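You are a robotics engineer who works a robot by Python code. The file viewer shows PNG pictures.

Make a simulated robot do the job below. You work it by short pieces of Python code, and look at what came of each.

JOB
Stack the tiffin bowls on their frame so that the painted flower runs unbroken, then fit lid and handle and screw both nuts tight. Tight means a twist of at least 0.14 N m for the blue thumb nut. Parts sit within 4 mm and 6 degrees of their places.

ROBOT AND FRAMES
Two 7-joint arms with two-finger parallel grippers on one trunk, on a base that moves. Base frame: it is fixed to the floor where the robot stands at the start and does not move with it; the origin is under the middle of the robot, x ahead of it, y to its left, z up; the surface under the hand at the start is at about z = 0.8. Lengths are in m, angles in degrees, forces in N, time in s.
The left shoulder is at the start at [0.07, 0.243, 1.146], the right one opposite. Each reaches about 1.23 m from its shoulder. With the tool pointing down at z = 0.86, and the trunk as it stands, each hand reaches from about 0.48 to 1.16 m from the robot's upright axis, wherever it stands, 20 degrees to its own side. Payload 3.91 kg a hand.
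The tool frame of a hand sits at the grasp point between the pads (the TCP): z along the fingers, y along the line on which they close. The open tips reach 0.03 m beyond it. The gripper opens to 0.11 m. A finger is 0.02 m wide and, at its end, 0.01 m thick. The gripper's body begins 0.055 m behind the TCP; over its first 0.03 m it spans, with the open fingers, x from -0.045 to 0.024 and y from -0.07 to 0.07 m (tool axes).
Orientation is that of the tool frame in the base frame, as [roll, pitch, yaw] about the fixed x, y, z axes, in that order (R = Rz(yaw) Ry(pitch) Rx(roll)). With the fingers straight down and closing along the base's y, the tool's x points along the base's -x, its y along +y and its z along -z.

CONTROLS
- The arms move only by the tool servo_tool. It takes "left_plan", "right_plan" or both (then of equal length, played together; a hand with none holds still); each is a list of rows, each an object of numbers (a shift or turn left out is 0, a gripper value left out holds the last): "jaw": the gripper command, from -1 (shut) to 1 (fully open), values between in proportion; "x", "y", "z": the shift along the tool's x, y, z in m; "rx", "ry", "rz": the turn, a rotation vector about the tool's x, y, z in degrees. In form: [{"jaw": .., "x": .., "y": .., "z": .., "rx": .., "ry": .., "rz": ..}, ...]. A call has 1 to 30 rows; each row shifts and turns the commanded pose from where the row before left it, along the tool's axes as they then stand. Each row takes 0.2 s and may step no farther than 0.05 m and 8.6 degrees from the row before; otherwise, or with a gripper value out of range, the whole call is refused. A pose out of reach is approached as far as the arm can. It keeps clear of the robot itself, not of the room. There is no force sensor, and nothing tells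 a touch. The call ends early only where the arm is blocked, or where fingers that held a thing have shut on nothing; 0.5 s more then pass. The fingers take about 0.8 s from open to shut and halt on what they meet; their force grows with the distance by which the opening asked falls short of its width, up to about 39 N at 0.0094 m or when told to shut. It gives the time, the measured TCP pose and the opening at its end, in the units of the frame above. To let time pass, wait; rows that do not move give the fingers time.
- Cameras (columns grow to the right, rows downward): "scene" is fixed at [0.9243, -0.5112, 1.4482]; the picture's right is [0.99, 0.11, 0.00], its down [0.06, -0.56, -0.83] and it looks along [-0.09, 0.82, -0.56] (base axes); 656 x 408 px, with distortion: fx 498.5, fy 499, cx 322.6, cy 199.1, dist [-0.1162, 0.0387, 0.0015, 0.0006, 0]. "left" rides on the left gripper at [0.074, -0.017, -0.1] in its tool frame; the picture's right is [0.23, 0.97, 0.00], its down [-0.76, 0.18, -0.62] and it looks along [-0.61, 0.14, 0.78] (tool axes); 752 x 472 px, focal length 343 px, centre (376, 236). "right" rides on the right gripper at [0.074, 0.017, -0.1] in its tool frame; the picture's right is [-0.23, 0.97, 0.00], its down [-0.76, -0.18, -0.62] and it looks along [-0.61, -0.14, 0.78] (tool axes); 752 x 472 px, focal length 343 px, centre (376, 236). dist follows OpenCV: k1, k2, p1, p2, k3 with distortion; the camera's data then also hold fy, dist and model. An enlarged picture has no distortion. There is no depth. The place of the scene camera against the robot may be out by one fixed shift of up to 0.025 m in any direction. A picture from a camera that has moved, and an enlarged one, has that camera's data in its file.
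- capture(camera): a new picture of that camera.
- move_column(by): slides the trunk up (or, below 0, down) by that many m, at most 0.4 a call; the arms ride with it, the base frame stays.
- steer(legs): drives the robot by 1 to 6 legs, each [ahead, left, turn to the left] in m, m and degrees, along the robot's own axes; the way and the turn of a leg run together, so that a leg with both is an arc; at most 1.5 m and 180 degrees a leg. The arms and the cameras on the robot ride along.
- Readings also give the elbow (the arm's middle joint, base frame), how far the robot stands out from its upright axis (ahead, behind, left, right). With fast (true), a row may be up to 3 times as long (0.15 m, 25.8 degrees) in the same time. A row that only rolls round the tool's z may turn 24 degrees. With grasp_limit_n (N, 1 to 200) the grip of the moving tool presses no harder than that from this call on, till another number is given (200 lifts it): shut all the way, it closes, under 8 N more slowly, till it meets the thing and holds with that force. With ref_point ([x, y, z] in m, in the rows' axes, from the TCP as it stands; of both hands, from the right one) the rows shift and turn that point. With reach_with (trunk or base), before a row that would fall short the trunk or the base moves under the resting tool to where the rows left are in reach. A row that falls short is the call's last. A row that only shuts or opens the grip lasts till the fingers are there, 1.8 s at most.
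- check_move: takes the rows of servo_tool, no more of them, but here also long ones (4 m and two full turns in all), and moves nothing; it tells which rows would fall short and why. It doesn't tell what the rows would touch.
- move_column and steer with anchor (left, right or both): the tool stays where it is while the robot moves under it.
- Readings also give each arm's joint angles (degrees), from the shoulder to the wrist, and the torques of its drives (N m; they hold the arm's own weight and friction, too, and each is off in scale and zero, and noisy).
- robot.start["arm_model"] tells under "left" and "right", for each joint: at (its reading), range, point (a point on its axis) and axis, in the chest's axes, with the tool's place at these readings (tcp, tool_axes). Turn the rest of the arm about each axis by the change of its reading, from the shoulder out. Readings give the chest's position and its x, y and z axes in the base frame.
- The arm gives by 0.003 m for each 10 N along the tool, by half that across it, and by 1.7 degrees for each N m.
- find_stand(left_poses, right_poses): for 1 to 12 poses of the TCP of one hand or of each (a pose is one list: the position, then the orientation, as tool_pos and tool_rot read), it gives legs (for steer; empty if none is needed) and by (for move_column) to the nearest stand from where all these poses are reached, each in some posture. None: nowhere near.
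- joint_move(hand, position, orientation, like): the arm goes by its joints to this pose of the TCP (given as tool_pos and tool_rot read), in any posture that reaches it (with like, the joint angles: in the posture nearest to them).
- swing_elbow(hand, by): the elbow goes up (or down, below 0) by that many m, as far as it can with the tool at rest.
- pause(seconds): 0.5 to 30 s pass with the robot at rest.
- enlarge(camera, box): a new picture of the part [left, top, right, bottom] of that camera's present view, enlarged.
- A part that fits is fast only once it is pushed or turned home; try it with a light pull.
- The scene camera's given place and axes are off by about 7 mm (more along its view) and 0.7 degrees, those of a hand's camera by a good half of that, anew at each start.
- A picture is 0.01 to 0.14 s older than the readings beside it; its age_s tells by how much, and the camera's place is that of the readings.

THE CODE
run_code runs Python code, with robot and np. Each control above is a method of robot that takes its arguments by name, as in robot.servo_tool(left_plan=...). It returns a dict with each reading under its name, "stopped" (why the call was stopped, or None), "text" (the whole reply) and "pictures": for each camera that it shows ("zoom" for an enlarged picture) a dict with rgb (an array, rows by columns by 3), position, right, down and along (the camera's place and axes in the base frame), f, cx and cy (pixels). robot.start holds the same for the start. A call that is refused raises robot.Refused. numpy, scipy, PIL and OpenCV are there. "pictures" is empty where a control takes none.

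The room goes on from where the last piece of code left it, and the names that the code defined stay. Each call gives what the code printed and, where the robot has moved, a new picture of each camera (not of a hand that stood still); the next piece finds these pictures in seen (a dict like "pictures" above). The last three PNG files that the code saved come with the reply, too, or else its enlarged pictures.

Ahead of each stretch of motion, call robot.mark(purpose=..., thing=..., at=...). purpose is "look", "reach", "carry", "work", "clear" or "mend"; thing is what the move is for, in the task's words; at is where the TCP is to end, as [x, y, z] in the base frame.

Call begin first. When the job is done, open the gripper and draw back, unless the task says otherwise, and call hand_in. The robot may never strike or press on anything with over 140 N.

Request:
begin()

```text
The code runs in /workdir/runs/start0.
t: 0.0
left_tool_pos: [0.6112, 0.3859, 1.106]
left_tool_rot: [-179.9, -0.1, 180.0]
left_width: 0.11
left_joint angles: [69.6, 66.1, -46.3, 122.0, 96.0, -115.1, 54.0]
left_joint torques: [34.01, 12.49, 13.18, -3.86, -0.14, 0.21, 0.18]
left_elbow: [0.3074, 0.7253, 1.0852]
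right_tool_pos: [0.7272, -0.1382, 1.0789]
right_tool_rot: [-179.9, -0.1, -180.0]
right_width: 0.1098
right_joint angles: [86.2, 40.7, -70.6, 108.8, -87.7, 106.7, -112.1]
right_joint torques: [48.65, -4.87, 19.86, -1.53, 0.28, 0.27, -0.44]
right_elbow: [0.5014, -0.5691, 1.1298]
trunk travel left (down, up): [-0.591, 0.349]
robot x, y, heading: [-0.001, -0.0029, 0.1]
stands out: [0.785, 0.27, 0.824, 0.656]
chest position: [0.0104, 0.0022, 1.1449]
chest axes: [[1.0, 0.0, -0.0089], [0.0, 1.0, -0.0016], [0.0089, 0.0016, 1.0]]
at 0 s; pictures: scene, right, left
```

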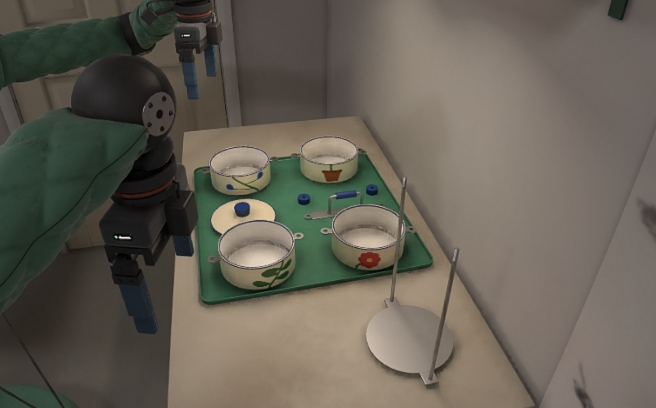

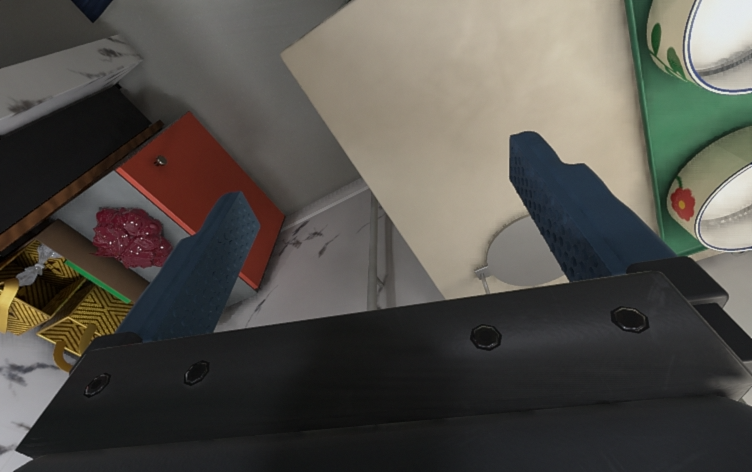

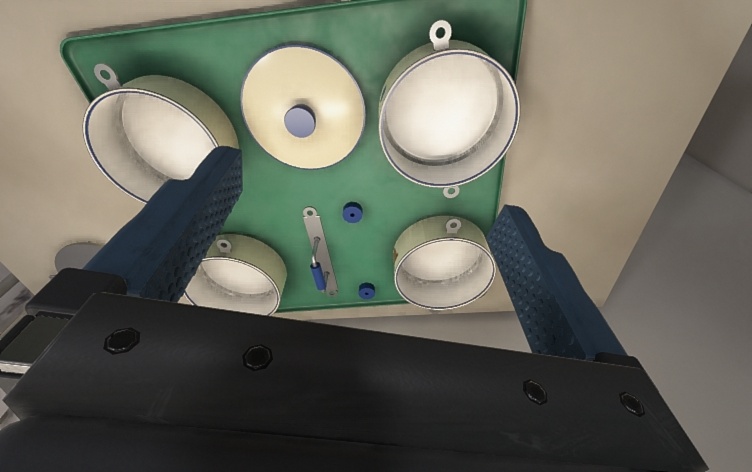

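```python
import json
from PIL import Image
s=robot.start
print(s.keys())
print(s['arm_model'])
for k,p in s['pictures'].items():
    print(k,{a:b for a,b in p.items() if a!='rgb'})
z=robot.enlarge(camera='scene',box=[180,120,460,310])
print(z['text'])
print({a:b for a,b in z['pictures']['zoom'].items() if a!='rgb'}, z['pictures']['zoom']['rgb'].shape)
z2=robot.enlarge(camera='scene',box=[300,160,540,400])
```

```text
dict_keys(['stopped', 'text', 't', 'left_tool_pos', 'left_tool_rot', 'left_width', 'left_joint angles', 'left_joint torques', 'left_elbow', 'right_tool_pos', 'right_tool_rot', 'right_width', 'right_joint angles', 'right_joint torques', 'right_elbow', 'trunk travel left (down, up)', 'robot x, y, heading', 'stands out', 'chest position', 'chest axes', 'pictures', 'arm_model'])
{'left': {'at': [69.56, 66.13, -46.3, 122.0, 95.97, -115.14, 53.98], 'range': [[-66.0, 170.0], [-23.0, 147.0], [-147.0, 147.0], [2.0, 144.0], [-164.0, 164.0], [-115.0, 115.0], [-172.0, 172.0]], 'point': [[0.0598, 0.154, 0.0015], [0.0598, 0.2406, 0.0017], [0.1215, 0.389, -0.0205], [0.2973, 0.7244, -0.0564], [0.41, 0.6303, 0.0166], [0.5883, 0.3814, 0.1631], [0.5892, 0.3815, 0.1082]], 'axis': [[0.0, -1.0, -0.0016], [0.3408, -0.0015, 0.9401], [-0.3804, -0.9147, 0.1364], [0.3476, -0.2781, -0.8954], [-0.5252, 0.7333, -0.4317], [-0.8087, -0.5881, -0.0151], [-0.0167, -0.0027, 0.9999]], 'slides': [False, False, False, False, False, False, False], 'tcp': [0.5915, 0.3819, -0.0268], 'tool_axes': [[-0.9999, -0.0001, -0.0167], [-0.0001, 1.0, 0.0027], [0.0167, 0.0027, -0.9999]]}, 'right': {'at': [86.17, 40.7, -70.65, 108.83, -87.72, 106.7, -112.05], 'range': [[-66.0, 170.0], [-23.0, 147.0], [-147.0, 147.0], [2.0, 144.0], [-164.0, 164.0], [-115.0, 115.0], [-172.0, 172.0]], 'point': [[0.0598, -0.1577,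 0.001], [0.0598, -0.2444, 0.0009], [0.1826, -0.3501, -0.0064], [0.4926, -0.5704, -0.0125], [0.5835, -0.4431, 0.0366], [0.7041, -0.142, 0.1368], [0.705, -0.1419, 0.0818]], 'axis': [[0.0, -1.0, -0.0016], [-0.058, 0.0016, -0.9983], [0.7569, -0.652, -0.045], [-0.161, -0.2528, 0.954], [0.3552, 0.887, 0.295], [-0.9265, 0.376, -0.0151], [0.017, 0.0018, -0.9999]], 'slides': [False, False, False, False, False, False, False], 'tcp': [0.7073, -0.1416, -0.0532], 'tool_axes': [[-0.9999, 0.0006, -0.017], [0.0005, 1.0, 0.0018], [0.017, 0.0018, -0.9999]]}}
scene {'position': array([ 0.9243, -0.5112,  1.4482]), 'right': array([0.9941, 0.1088, 0.    ]), 'down': array([ 0.0612, -0.5591, -0.8269]), 'along': array([-0.09  ,  0.8219, -0.5624]), 'f': 498.5, 'cx': 322.6, 'cy': 199.1, 'fy': 499.0, 'dist': array([-0.1162,  0.0387,  0.0015,  0.0006,  0.    ]), 'model': 'radial', 'age_s': 0.099}
right {'position': array([ 0.6541, -0.1223,  1.1775]), 'right': array([ 0.2284,  0.9735, -0.0024]), 'down': array([ 0.7621, -0.1772,  0.6228]), 'along': array([ 0.6059, -0.1441, -0.7824]), 'f': 342.7, 'cx': 376.0, 'cy': 236.0, 'age_s': 0.096}
left {'position': array([0.5387, 0.369 , 1.2055]), 'right': array([-2.267e-01,  9.739e-01, -1.000e-04]), 'down': array([0.7614, 0.1774, 0.6235]), 'along': array([ 0.6073,  0.1413, -0.7819]), 'f': 342.7, 'cx': 376.0, 'cy': 236.0, 'age_s': 0.103}
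2.14 times; it has an f, cx and cy of its own
{'position': array([ 0.9243, -0.5112,  1.4482]), 'right': array([0.9941, 0.1088, 0.    ]), 'down': array([ 0.0612, -0.5591, -0.8269]), 'along': array([-0.09  ,  0.8219, -0.5624]), 'f': 1066.0, 'cx': 333.8, 'cy': 171.2, 'age_s': 0.099} (412, 656, 3)
at 0 s; pictures: 002_zoom.png, 003_zoom.png
```

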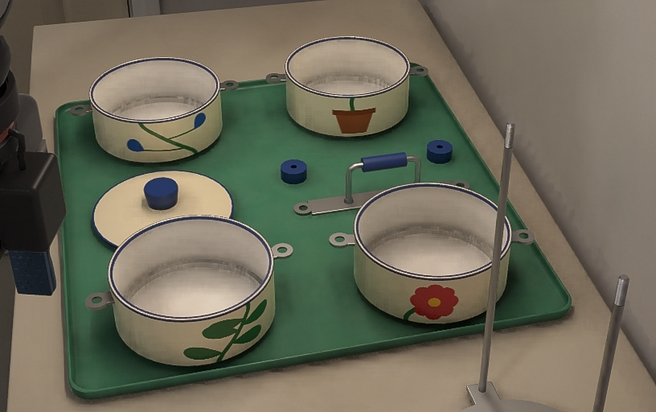

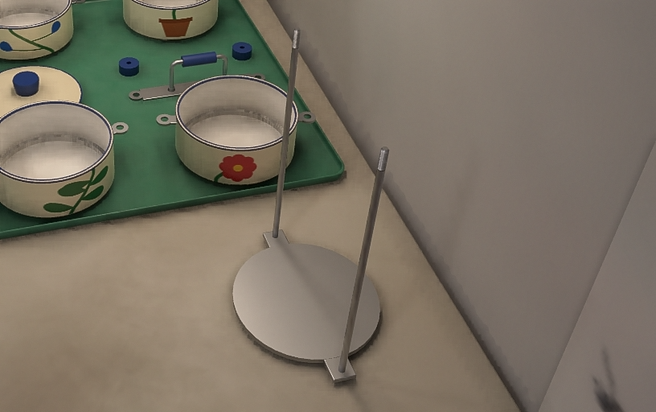

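```python
import cv2
def zoom(cam,box,name=None):
    z=robot.enlarge(camera=cam,box=list(box))['pictures']['zoom']
    if name: Image.fromarray(z['rgb']).save(name)
    return z
def zc(cam,cx,cy,w=110,name=None):
    h=w*408/656 if cam=='scene' else w*472/752
    return zoom(cam,[cx-w/2,cy-h/2,cx+w/2,cy+h/2],name)
Z={}
Z['bud']=zc('scene',240,170)
Z['pot']=zc('scene',329,160)
Z['leaf']=zc('scene',256,256,120)
Z['bloom']=zc('scene',368,238,120)
def tile(ims,cols=2):
    h=max(i.shape[0] for i in ims); w=max(i.shape[1] for i in ims)
    rows=(len(ims)+cols-1)//cols
    o=np.zeros((rows*h,cols*w,3),np.uint8)
    for k,i in enumerate(ims):
        o[(k//cols)*h:(k//cols)*h+i.shape[0],(k%cols)*w:(k%cols)*w+i.shape[1]]=i
    return o
Image.fromarray(tile([Z[k]['rgb'] for k in ['bud','pot','leaf','bloom']])).save('a.png')
for k in Z: print(k,Z[k]['rgb'].shape,Z[k]['f'],Z[k]['cx'],Z[k]['cy'])
```

```text
bud (412, 656, 3) 2930.6 818.4 379.0
pot (412, 656, 3) 2960.7 289.9 438.7
leaf (412, 656, 3) 2692.9 691.7 -104.1
bloom (412, 656, 3) 2708.5 79.5 -6.7
at 0 s; pictures: a.png
```

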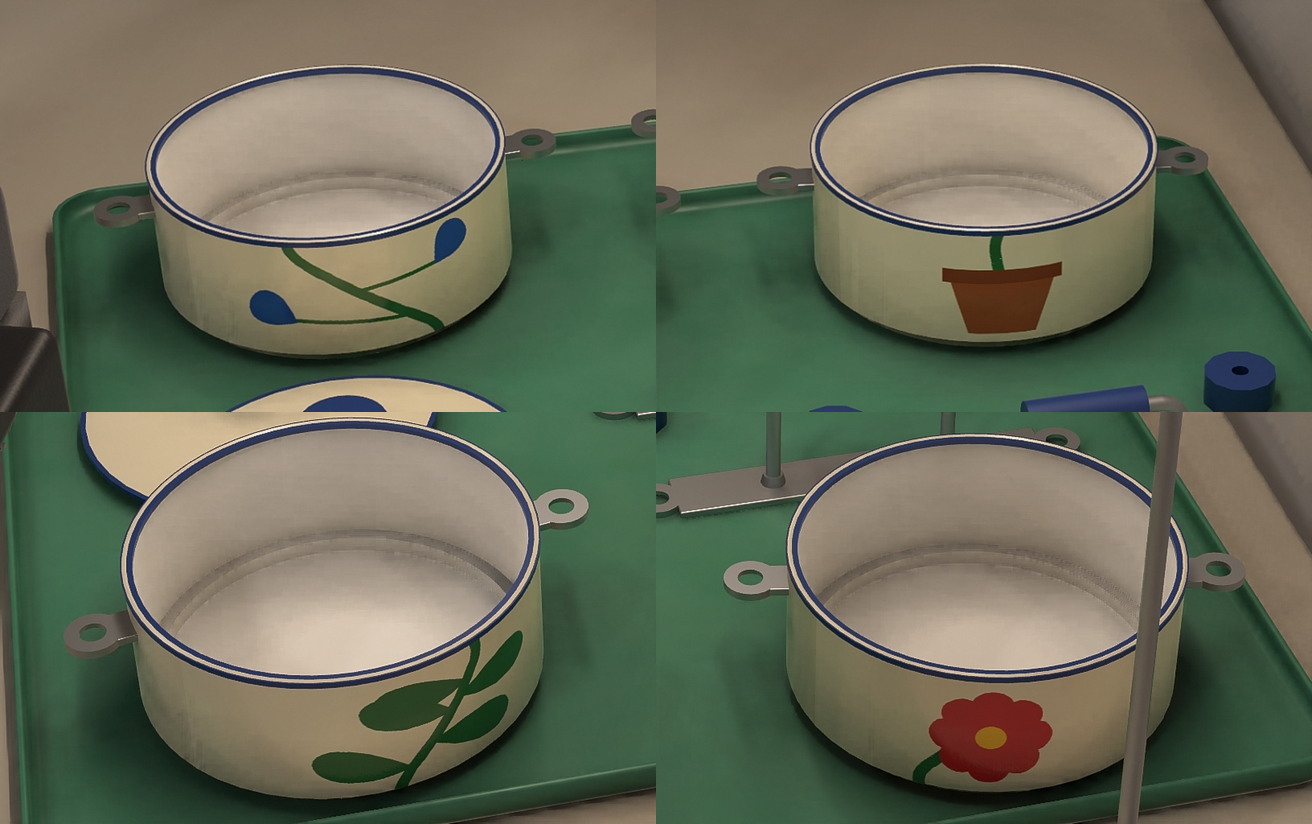

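```python
L={}
L['bud']=zc('left',450,110,340)
L['pot']=zc('left',440,260,190)
L['handle']=zc('left',335,250,170)
L['leaf']=zc('left',160,125,250)
L['lid']=zc('left',303,105,230)
L['bloom']=zc('left',235,270,160)
for k in L: print(k,L[k]['rgb'].shape,L[k]['f'],L[k]['cx'],L[k]['cy'])
Image.fromarray(tile([L[k]['rgb'] for k in ['bud','pot','handle','leaf']])).save('a.png')
R={}
R['frame']=zc('right',510,255,150)
R['bowls']=zc('right',600,130,300)
Image.fromarray(tile([L['lid']['rgb'],L['bloom']['rgb'],R['frame']['rgb'],R['bowls']['rgb']])).save('b.png')
Z['handle']=zc('scene',340,203,110)
Z['lid']=zc('scene',243,215,110)
Z['base']=zc('scene',412,342,160)
Z['tops']=zc('scene',430,215,160)
Image.fromarray(tile([Z[k]['rgb'] for k in ['handle','lid','base','tops']])).save('c.png')
```

```text
bud (472, 752, 3) 757.9 212.3 514.7
pot (472, 752, 3) 1356.2 122.7 141.0
handle (472, 752, 3) 1514.4 557.2 174.1
leaf (472, 752, 3) 1030.2 1025.4 569.7
lid (472, 752, 3) 1120.0 614.6 664.2
bloom (472, 752, 3) 1610.5 1038.7 76.2
at 0 s; pictures: a.png, b.png, c.png
```

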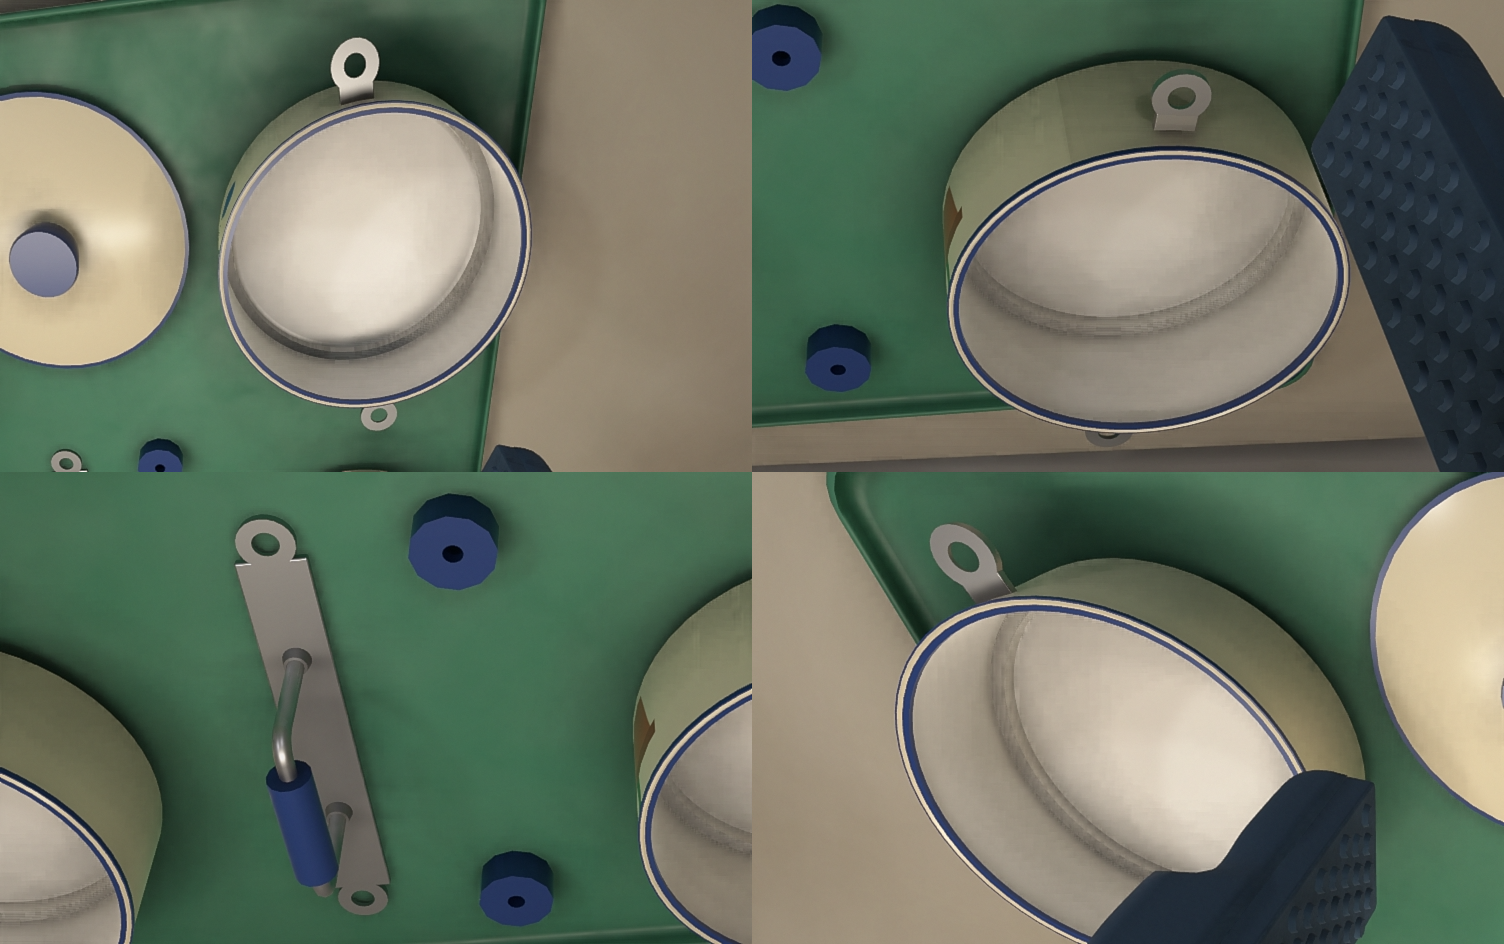

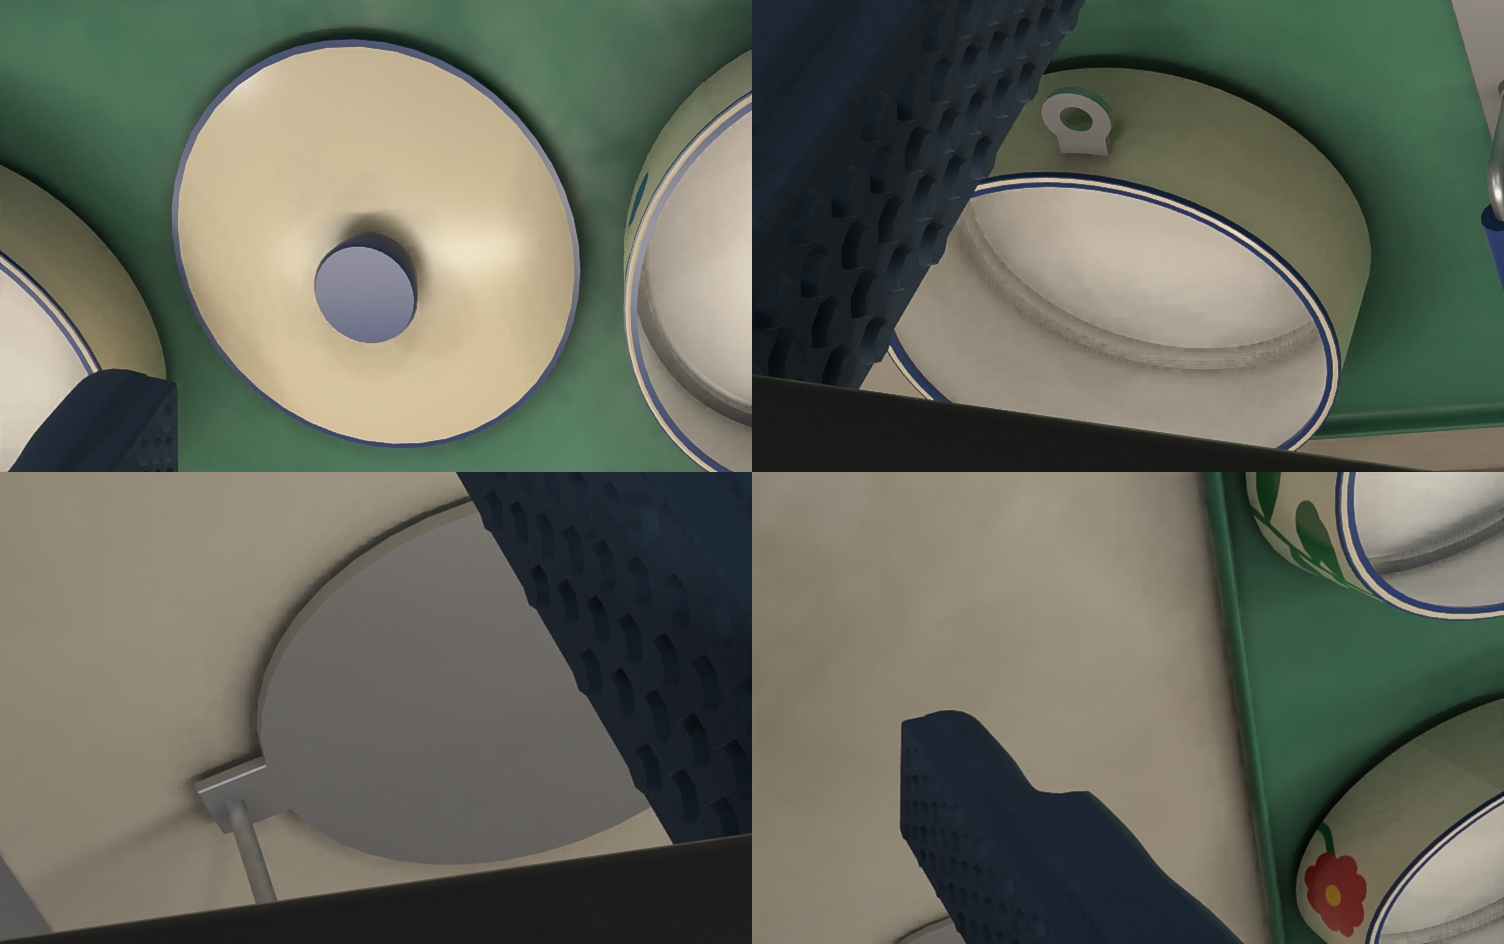

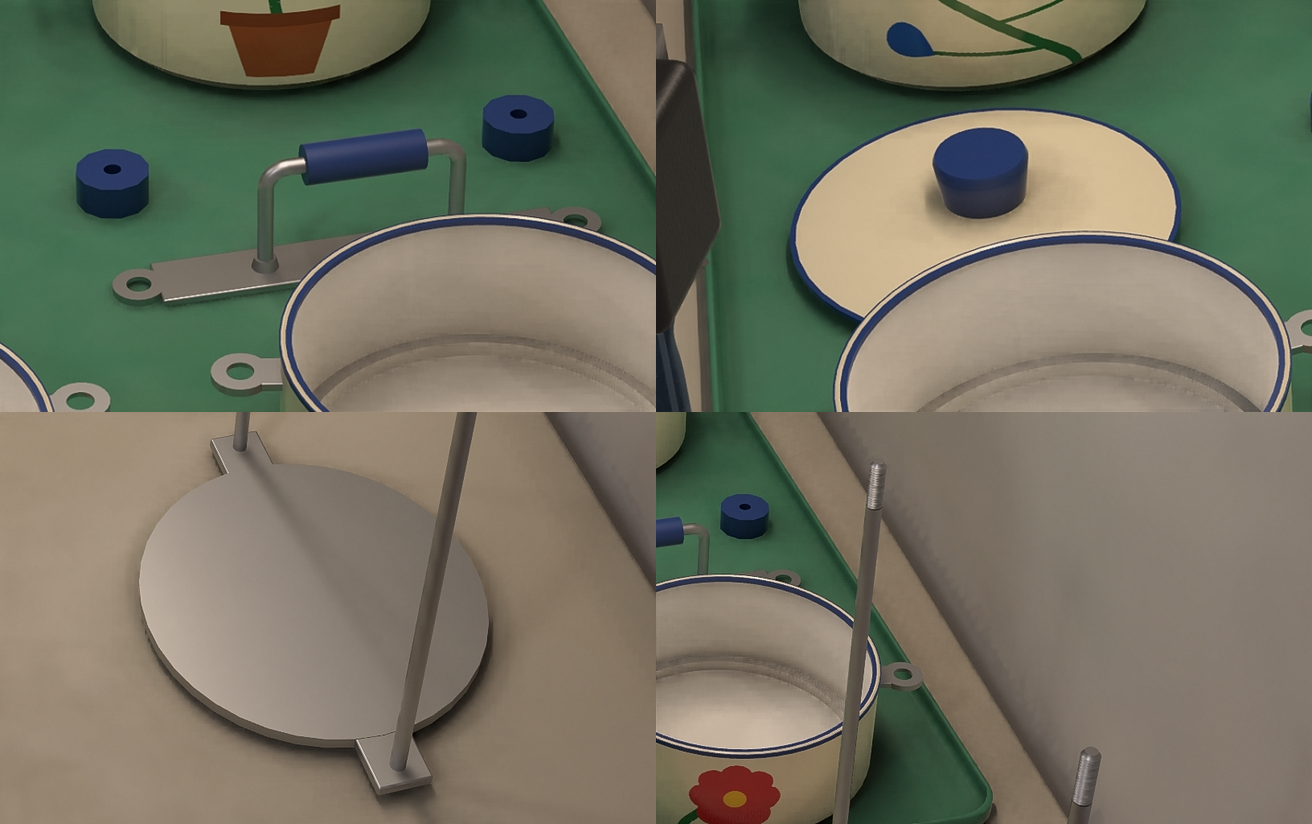

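```python
from scipy.spatial.transform import Rotation as Rot
from scipy.optimize import least_squares
np.set_printoptions(precision=4,suppress=True,linewidth=160)
Z['rf']=zc('scene',160,280,170)
Z['lf']=zc('scene',200,70,110)
Z['rf1']=zc('scene',143,312,100)
Z['rf2']=zc('scene',183,240,100)
Image.fromarray(tile([Z[k]['rgb'] for k in ['rf','lf','rf1','rf2']])).save('a.png')
L['f1']=zc('left',225,170,130);L['f2']=zc('left',510,230,130)
R['f1']=zc('right',235,215,130);R['f2']=zc('right',525,155,130)
Image.fromarray(tile([L['f1']['rgb'],L['f2']['rgb'],R['f1']['rgb'],R['f2']['rgb']])).save('b.png')
print(robot.capture(camera='scene')['text'])
```

```text
taken
at 0 s; pictures: a.png, b.png
```

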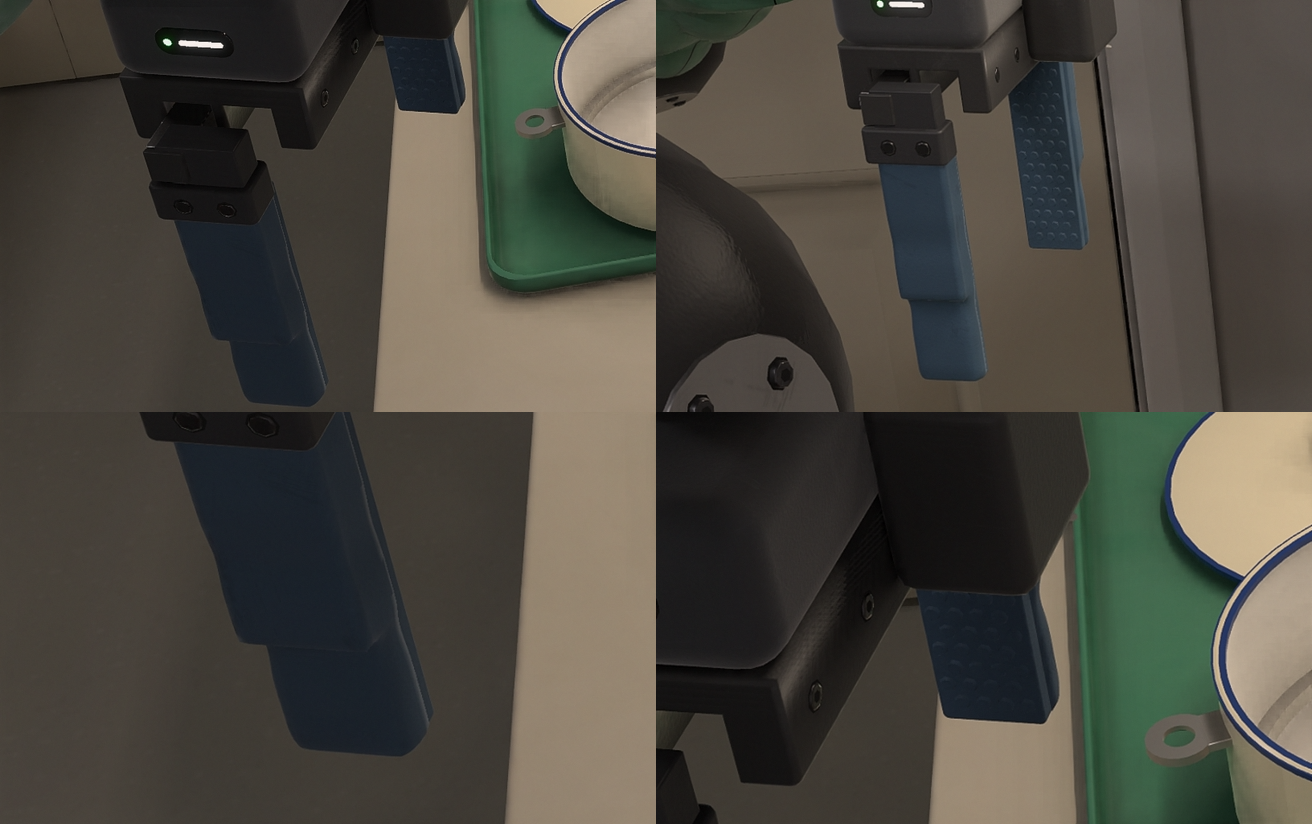

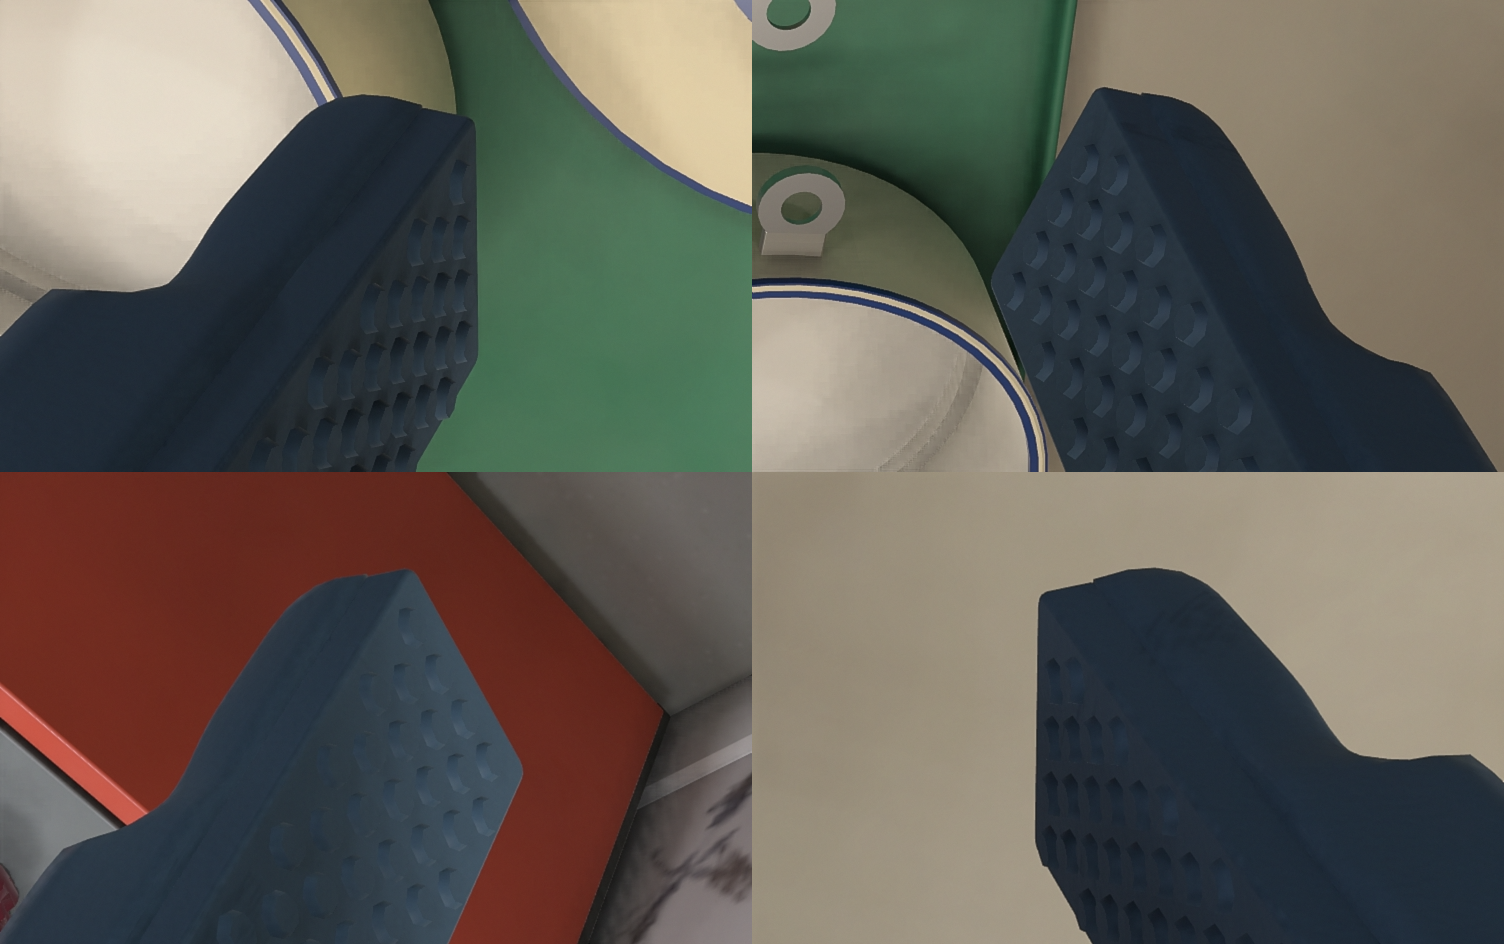

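```python
def pose(r,h):
    return np.array(r[h+'_tool_pos'],float), Rot.from_euler('xyz',r[h+'_tool_rot'],degrees=True).as_matrix()
CAL={'scene':np.zeros(6),'left':np.zeros(6),'right':np.zeros(6)}
def geo(p,cam):
    Rm=np.array([p['right'],p['down'],p['along']],float).T
    u,_,vt=np.linalg.svd(Rm); Rm=u@vt
    return dict(cam=cam,p=np.array(p['position'],float),R=Rm,f=p['f'],cx=p['cx'],cy=p['cy'],rgb=p['rgb'])
def cpose(g,cal=None):
    c=(cal or CAL)[g['cam']]
    return g['p']+g['R']@c[:3], g['R']@Rot.from_rotvec(c[3:6]).as_matrix()
def proj(g,X,cal=None):
    p,Rm=cpose(g,cal); d=(np.asarray(X)-p)@Rm
    return np.stack([g['cx']+g['f']*d[...,0]/d[...,2],g['cy']+g['f']*d[...,1]/d[...,2]],-1)
def ray(g,uv,cal=None):
    p,Rm=cpose(g,cal); d=Rm@np.array([(uv[0]-g['cx'])/g['f'],(uv[1]-g['cy'])/g['f'],1]); return p,d/np.linalg.norm(d)
def onz(g,uv,z):
    p,d=ray(g,uv); return p+d*(z-p[2])/d[2]
def tri(obs):
    A=np.zeros((3,3));b=np.zeros(3)
    for g,uv in obs:
        p,d=ray(g,uv);M=np.eye(3)-np.outer(d,d);A+=M;b+=M@p
    return np.linalg.solve(A,b)
GZ={k:geo(v,'scene') for k,v in Z.items()};GL={k:geo(v,'left') for k,v in L.items()};GR={k:geo(v,'right') for k,v in R.items()}
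OBS=[('budA',GZ['bud'],(119,209)),('budB',GZ['bud'],(532,140)),('potA',GZ['pot'],(124,178)),('potB',GZ['pot'],(528,157)),
('leafA',GZ['leaf'],(92,221)),('leafB',GZ['leaf'],(562,94)),('bloomA',GZ['bloom'],(94,165)),('bloomB',GZ['bloom'],(562,157)),
('handleA',GZ['handle'],(139,284)),('handleB',GZ['handle'],(575,219)),('nut1',GZ['handle'],(112,169)),('nut2',GZ['handle'],(518,114)),
('knob',GZ['lid'],(325,152)),('rodbB',GZ['base'],(241,36)),('rodbA',GZ['base'],(399,353)),('rodtB',GZ['tops'],(222,55)),('rodtA',GZ['tops'],(434,342)),
('budA',GL['bud'],(355,65)),('budB',GL['bud'],(379,415)),('potA',GL['pot'],(430,99)),('handleA',GL['handle'],(265,72)),('handleB',GL['handle'],(363,426)),
('nut1',GL['handle'],(452,81)),('nut2',GL['handle'],(516,429)),('leafA',GL['leaf'],(211,82)),('knob',GL['lid'],(365,294)),('bloomA',GL['bloom'],(324,118)),
('rodbA',GR['frame'],(236,334)),('flower',GR['bowls'],(581,423)),('flower',GZ['bloom'],(335,326))]
PL=pose(s,'left');PR=pose(s,'right')
FOBS=[(PL,.11,1,-1,GL['f1'],(475,119)),(PL,.11,-1,-1,GL['f1'],(478,358)),(PL,.11,1,1,GL['f2'],(347,86)),(PL,.11,-1,1,GL['f2'],(238,283)),
(PR,.11,1,-1,GR['f1'],(413,97)),(PR,.11,-1,-1,GR['f1'],(524,300)),(PR,.11,1,1,GR['f2'],(288,121)),(PR,.11,-1,1,GR['f2'],(283,366)),
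(PR,.11,1,1,GZ['rf2'],(288,305)),(PR,.11,-1,1,GZ['rf2'],(389,312)),(PL,.11,1,1,GZ['lf'],(372,248)),(PL,.11,-1,1,GZ['lf'],(427,250))]
for n in ['budA','budB','potA','handleA','handleB','nut1','nut2','knob','leafA','bloomA','rodbA','flower']:
    print(n,tri([(g,uv) for m,g,uv in OBS if m==n]))
for P,w,sx,sy,g,uv in FOBS:
    print(g['cam'],proj(g,P[0]+P[1]@np.array([sx*.01,sy*w/2,.03])),uv)
```

```text
budA [0.5615 0.4273 0.8705]
budB [0.7058 0.4906 0.8758]
potA [0.7507 0.5107 0.8759]
handleA [0.8065 0.3388 0.8265]
handleB [0.9578 0.3924 0.8277]
nut1 [0.789  0.3934 0.8383]
nut2 [0.9349 0.4447 0.8384]
knob [0.6732 0.3176 0.8569]
leafA [0.6647 0.1387 0.8635]
bloomA [0.8523 0.2405 0.8669]
rodbA [ 1.0321 -0.053   0.8259]
flower [0.9337 0.1589 0.862 ]
left [488.8217  26.4492] (475, 119)
left [490.6711 282.4344] (478, 358)
left [341.6769  -1.2727] (347, 86)
left [230.2228 205.7849] (238, 283)
right [468.1924  99.3774] (413, 97)
right [578.9315 306.0864] (524, 300)
right [298.379  124.2153] (288, 121)
right [295.1368 380.1553] (283, 366)
scene [379.4102 359.0501] (288, 305)
scene [482.9575 366.9849] (389, 312)
scene [436.6511 276.8743] (372, 248)
scene [490.8473 279.1724] (427, 250)
at 0 s; pictures: none, as the robot has not moved
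```

```python
names=sorted({o[0] for o in OBS})
X0={}
for n in names:
    ob=[(g,uv) for m,g,uv in OBS if m==n]
    X0[n]=tri(ob) if len(ob)>1 else onz(*ob[0],1.05 if 'rodt' in n else (0.82 if 'rodb' in n else 0.865))
def BA(OBS,FOBS,X0,extra=None,verbose=True):
    names=sorted({o[0] for o in OBS})
    def unpack(x):
        cal={'scene':x[0:6],'left':x[6:12],'right':x[12:18]}
        f=x[18:21]; D=x[21]
        X={n:x[22+3*i:25+3*i] for i,n in enumerate(names)}
        return cal,f,D,X
    def res(x):
        cal,f,D,X=unpack(x); r=[]
        for n,g,uv in OBS:
            sg=np.hypot(1.0,g['f']*(0.0002 if g['cam']=='scene' else 0.001))
            r+=list((proj(g,X[n],cal)-uv)/sg)
        for P,w,sx,sy,g,uv in FOBS:
            r+=list((proj(g,P[0]+P[1]@np.array([sx*f[0],sy*(w/2+f[1]),f[2]]),cal)-uv)/3)
        r+=list(cal['scene'][:3]/.015)+list(cal['scene'][3:]/.012)
        for h in('left','right'): r+=list(cal[h][:3]/.003)+list(cal[h][3:]/.006)
        r+=[(f[0]-.01)/.001,f[1]/.001,(f[2]-.03)/.002]
        for b in['bud','pot','leaf','bloom','handle','rodb']:
            r+=[(np.linalg.norm(X[b+'A']-X[b+'B'])-D)/.0002,(X[b+'A'][2]-X[b+'B'][2])/.0002]
        for b in['pot','leaf','bloom']: r+=[(X[b+'A'][2]-X['budA'][2])/.0002]
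        r+=[(X['nut1'][2]-X['nut2'][2])/.0002,(X['rodtA'][2]-X['rodtB'][2])/.0003]
        for e in 'AB': r+=list((X['rodt'+e][:2]-X['rodb'+e][:2])/.0003)
        if extra: r+=extra(X,D)
        return np.array(r)
    x0=np.concatenate([CAL['scene'],CAL['left'],CAL['right'],[.01,0,.03,.16]]+[X0[n] for n in names])
    o=least_squares(res,x0,x_scale=0.01)
    cal,f,D,X=unpack(o.x)
    sd=np.sqrt(np.diag(np.linalg.inv(o.jac.T@o.jac)))
    if verbose:
        print('cost',2*o.cost,len(o.fun)-len(o.x));print(cal,f,D);print(sd[:22])
        for i,n in enumerate(names): print(n,X[n],sd[22+3*i:25+3*i])
        print(np.round(o.fun,1))
    return cal,f,D,X
cal,FG,D,X=BA(OBS,FOBS,X0)
CAL.update(cal)
```

```text
cost 19.19633635294567 50
{'scene': array([ 0.0139,  0.0095, -0.0002, -0.0011,  0.0062,  0.0091]), 'left': array([ 0.0004, -0.0049, -0.0005,  0.0019, -0.0012, -0.0023]), 'right': array([ 0.003 ,  0.0008,  0.002 , -0.0018, -0.0019, -0.0043])} [0.0095 0.0005 0.0282] 0.16560787165675847
[0.0016 0.002  0.0034 0.002  0.0014 0.0013 0.0006 0.001  0.0013 0.0021 0.0036 0.0016 0.0004 0.001  0.0013 0.0035 0.0026 0.0017 0.0001 0.0003 0.0015 0.0007]
bloomA [0.867  0.2367 0.8525] [0.0011 0.0011 0.0018]
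bloomB [1.0314 0.2564 0.8525] [0.0016 0.0014 0.0018]
budA [0.5683 0.4343 0.8526] [0.0007 0.001  0.0018]
budB [0.7192 0.5025 0.8526] [0.0008 0.0013 0.0018]
flower [0.9538 0.1774 0.8364] [0.0014 0.0024 0.0029]
handleA [0.8208 0.3395 0.8087] [0.001  0.0012 0.002 ]
handleB [0.977  0.3946 0.8087] [0.0014 0.0015 0.002 ]
knob [0.6834 0.3185 0.8408] [0.0007 0.0009 0.0018]
leafA [0.6733 0.1354 0.8525] [0.0006 0.001  0.0018]
leafB [0.8181 0.2159 0.8526] [0.0009 0.0012 0.0018]
nut1 [0.8037 0.3971 0.8186] [0.0009 0.0012 0.002 ]
nut2 [0.9544 0.4497 0.8186] [0.0014 0.0015 0.002 ]
potA [0.766  0.5232 0.8526] [0.0009 0.0014 0.0018]
potB [0.9284 0.5557 0.8526] [0.0013 0.0019 0.0018]
rodbA [ 1.0516 -0.0494  0.8072] [0.002  0.0013 0.0028]
rodbB [0.9958 0.1066 0.8072] [0.0016 0.0015 0.0028]
rodtA [ 1.0516 -0.0493  1.0598] [0.002  0.0013 0.0019]
rodtB [0.9958 0.1065 1.0598] [0.0016 0.0016 0.0018]
[-0.   0.4  0.2  0.5  0.  -0.1  0.3 -0.1  0.4 -0.5 -0.6  0.4  0.  -0.5  0.2 -0.1  0.1 -0.3 -0.   0.3  0.1  0.3 -0.1 -0.3 -0.7  0.4 -0.2  0.3 -0.2 -0.2  0.2
 -0.4  0.1  0.4  0.2 -0.2  0.4  0.2 -0.1 -0.4 -0.2 -0.2  0.2  0.1  0.2 -0.1 -0.2  0.1 -0.2  0.2  0.2  0.9 -0.3 -0.3  0.3  0.2 -0.4 -0.3  0.1 -0.4  0.1 -0.1
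 -0.1 -0.1 -0.2  0.7  0.2 -0.7 -0.   0.1  0.2 -0.3 -0.4 -1.   0.3  1.2  0.4  0.2 -0.2  0.   0.6 -0.2 -0.4 -0.3  0.9  0.6 -0.  -0.1  0.5  0.8  0.1 -1.6 -0.2
  0.3 -0.2 -0.4  1.   0.3  0.7 -0.3 -0.3 -0.7 -0.5  0.5 -0.9 -0.1 -0.1 -0.1  0.   0.3 -0.1 -0.1  0.  -0.  -0.1 -0.  -0.1  0.  -0.1 -0.2  0.1  0.3 -0.1  0.3
 -0.1 -0.2]
at 0 s; pictures: none, as the robot has not moved
```

```python
def circ(c,r,n=180):
    a=np.linspace(0,2*np.pi,n);return np.stack([c[0]+r*np.cos(a),c[1]+r*np.sin(a),c[2]+0*a],1)
C={b:(X[b+'A']+X[b+'B'])/2 for b in['bud','pot','leaf','bloom','handle','rodb','rodt']}
ANG={b:np.degrees(np.arctan2(*(X[b+'B']-X[b+'A'])[1::-1])) for b in C}
print(C,ANG)
def bboxfit(obs,c0,r0,fixxy=False):
    def res(x):
        r=[]
        for g,bb in obs:
            q=proj(g,circ(x[:3],x[3],720)); m=[q[:,0].min(),q[:,1].min(),q[:,0].max(),q[:,1].max()]
            r+=[a-b for a,b in zip(m,bb) if b is not None]
        r+=list((x[:2]-c0[:2])/(0.0002 if fixxy else 0.1))
        return r
    o=least_squares(res,[*c0,r0],x_scale=.01);return o.x,np.round(o.fun,1)
print('pot',bboxfit([(GZ['pot'],(154,64,502,237)),(GL['pot'],(196,150,598,433))],C['pot'],.065))
print('bud',bboxfit([(GZ['bud'],(145,65,506,245)),(GL['bud'],(219,101,532,408))],C['bud'],.065))
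print('leaf',bboxfit([(GZ['leaf'],(121,6,541,275))],C['leaf'],.065,True))
print('bloom',bboxfit([(GZ['bloom'],(130,22,532,268))],C['bloom'],.065,True))
print('lid',bboxfit([(GZ['lid'],(134,108,526,None)),(GL['lid'],(172,41,581,448))],X['knob']-[0,0,.03],.065))
print('knob',bboxfit([(GZ['lid'],(277,127,372,None)),(GL['lid'],(315,245,417,343))],X['knob'],.015))
print('nut',bboxfit([(GZ['handle'],(76,149,149,None)),(GL['handle'],(409,45,498,118))],X['nut1'],.015))
print('hole',bboxfit([(GZ['bloom'],(80,157,107,174))],X['bloomA'],.005,True))
print('lug',bboxfit([(GZ['bloom'],(67,148,None,None))],X['bloomA'],.005,True))
print('hhole',bboxfit([(GZ['handle'],(126,277,152,292))],X['handleA'],.005,True))
# stems
def oncyl(g,uv,c,r):
    p,d=ray(g,uv);o=p[:2]-c[:2];a=d[:2]@d[:2];b=o@d[:2];t=(-b-np.sqrt(b*b-a*(o@o-r*r)))/a;return p+t*d
for b,pts in dict(pot=[(341,239),(345,333)],leaf=[(402,374),(474,229)],bud=[(439,331),(287,249)],bloom=[(262,370)]).items():
    for uv in pts:
        q=oncyl(GZ[b],uv,C[b],.0655);print(b,round(np.degrees(np.arctan2(*(q-C[b])[1::-1]))-ANG[b]+90,1),q[2])
def onvplane(g,uv,a,b):
    p,d=ray(g,uv);n=np.cross(b-a,[0,0,1]);return p+d*((a-p)@n)/(d@n)
for uv in[(302,165),(425,148),(364,137),(366,177),(265,265)]:
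    print('grip',onvplane(GZ['handle'],uv,X['handleA'],X['handleB']))
for uv in [(434,335),(426,392)]: print('rod',onvplane(GZ['tops'],uv,X['rodtA'],X['rodtA']+[1,-.2,0]))
print('rod dia',20/GZ['tops']['f']*((X['rodtA']-cpose(GZ['tops'])[0])@cpose(GZ['tops'])[1][:,2]))
print('nut bottom',oncyl(GZ['handle'],(112,218),X['nut1'],.0135),'knob bottom',oncyl(GZ['lid'],(328,218),X['knob'],.014))
```

```text
{'bud': array([0.6437, 0.4684, 0.8526]), 'pot': array([0.8472, 0.5394, 0.8526]), 'leaf': array([0.7457, 0.1756, 0.8525]), 'bloom': array([0.9492, 0.2466, 0.8525]), 'handle': array([0.8989, 0.3671, 0.8087]), 'rodb': array([1.0237, 0.0286, 0.8072]), 'rodt': array([1.0237, 0.0286, 1.0598])} {'bud': np.float64(24.316818706568704), 'pot': np.float64(11.318110428413435), 'leaf': np.float64(29.06090477623937), 'bloom': np.float64(6.86340290359015), 'handle': np.float64(19.442127159683203), 'rodb': np.float64(109.699764898307), 'rodt': np.float64(109.71184776502605)}
pot (array([0.8477, 0.5396, 0.8624, 0.0705]), array([ 0.7,  1.9,  0.8, -3.2, -0.8, -1.5,  0.2, -0.2,  0. ,  0. ]))
bud (array([0.6438, 0.4684, 0.8634, 0.0704]), array([ 0.6,  0.9, -0.1, -0.8, -0.6, -0.5,  0.5,  0.2,  0. , -0. ]))
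leaf (array([0.7459, 0.1757, 0.8628, 0.0706]), array([-1.3,  1.2,  0.1, -0.9,  0.7,  0.2]))
bloom (array([0.9493, 0.2466, 0.8628, 0.0704]), array([-0.6,  0.8,  0.4, -0.7,  0.1, -0. ]))
lid (array([0.6837, 0.3184, 0.8128, 0.0698]), array([ 1.6, -0.7,  0.2,  0.3, -1.5, -0.8,  0.2,  0. , -0. ]))
knob (array([0.6836, 0.3187, 0.8403, 0.0165]), array([ 0.9, -0.1, -0.5,  0.1, -0.9, -0.2,  0.6,  0. ,  0. ]))
nut (array([0.8039, 0.3975, 0.8186, 0.0137]), array([ 0.3, -0.6,  0.4,  0. , -0.3, -0.2, -0.5,  0. ,  0. ]))
hole (array([0.867 , 0.2367, 0.8521, 0.0048]), array([ 0.2,  0.1,  0.4, -0.1, -0.4, -0. ]))
lug (array([0.867 , 0.2367, 0.8525, 0.0095]), array([-0., -0.,  0.,  0.]))
hhole (array([0.8208, 0.3395, 0.8083, 0.0047]), array([ 0.2, -0.1, -0. ,  0.1, -0.1, -0. ]))
pot -1.6 0.8571395822639343
pot 0.0 0.8139278580985205
leaf -0.3 0.8091250144257663
leaf 27.2 0.8559536427174981
bud 25.0 0.8090542176710509
bud -24.4 0.8580745924051458
bloom -24.0 0.8085816474825085
grip [0.8776 0.3596 0.8503]
grip [0.9208 0.3748 0.8502]
grip [0.8991 0.3672 0.8586]
grip [0.9002 0.3676 0.8412]
grip [0.8649 0.3551 0.8087]
rod [ 1.0512 -0.0492  1.0626]
rod [ 1.052  -0.0494  1.0407]
rod dia 0.0058707164118878795
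nut bottom [0.8051 0.3837 0.8057] knob bottom [0.6862 0.3048 0.8221]
at 0 s; pictures: none, as the robot has not moved
```

```python
Z['wall']=zoom('scene',[400,0,656,160]);Z['all']=zoom('scene',[150,90,656,405])
Image.fromarray(tile([Z['wall']['rgb'],Z['all']['rgb']])).save('a.png')
def RY(yaw): return Rot.from_euler('xyz',[180,0,yaw],degrees=True).as_matrix()
def U(a): return np.array([np.cos(np.radians(a)),np.sin(np.radians(a)),0])
RW=0.0685
ps=[]
for b in['pot','leaf','bud','bloom']:
    q=C[b]-RW*U(ANG[b]+90);ps.append([q[0],q[1],.868,180,0,ANG[b]+180-360])
q=C['rodb']-RW*U(19.7)
ps+=[[q[0],q[1],.87,180,0,109.7],[q[0],q[1],1.13,180,0,109.7],[1.024,.029,1.14,180,0,109.7],[1.052,-.049,1.1,180,0,180]]
print(np.array(ps))
print(robot.find_stand(left_poses=[[float(v) for v in p] for p in ps])['text'])
def row(P0,P1,jaw=None):
    d=P0[1].T@(P1[0]-P0[0]);rv=Rot.from_matrix(P0[1].T@P1[1]).as_rotvec(degrees=True)
    o=dict(x=d[0],y=d[1],z=d[2],rx=rv[0],ry=rv[1],rz=rv[2]);o={k:float(v) for k,v in o.items()}
    if jaw is not None:o['jaw']=float(jaw)
    return o
seq=[PL,(np.array(ps[0][:3]),RY(ps[0][5])),(np.array([.9,.25,1.13]),RY(150)),(np.array(ps[5][:3]),RY(109.7)),(np.array(ps[4][:3]),RY(109.7))]
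r=robot.check_move(left_plan=[row(a,b) for a,b in zip(seq,seq[1:])]);print(r)
```

```text
[[   0.8606    0.4722    0.868   180.        0.     -168.6819]
 [   0.779     0.1157    0.868   180.        0.     -150.9391]
 [   0.6719    0.406     0.868   180.        0.     -155.6832]
 [   0.9574    0.1785    0.868   180.        0.     -173.1366]
 [   0.9592    0.0055    0.87    180.        0.      109.7   ]
 [   0.9592    0.0055    1.13    180.        0.      109.7   ]
 [   1.024     0.029     1.14    180.        0.      109.7   ]
 [   1.052    -0.049     1.1     180.        0.      180.    ]]
legs: [[0.225, 0.0, 0.0]]
by: 0.0
{'stopped': None, 'text': 'every row is in reach', 'every row is in reach': '', 'pictures': {}}
at 0 s; pictures: scene, a.png
```

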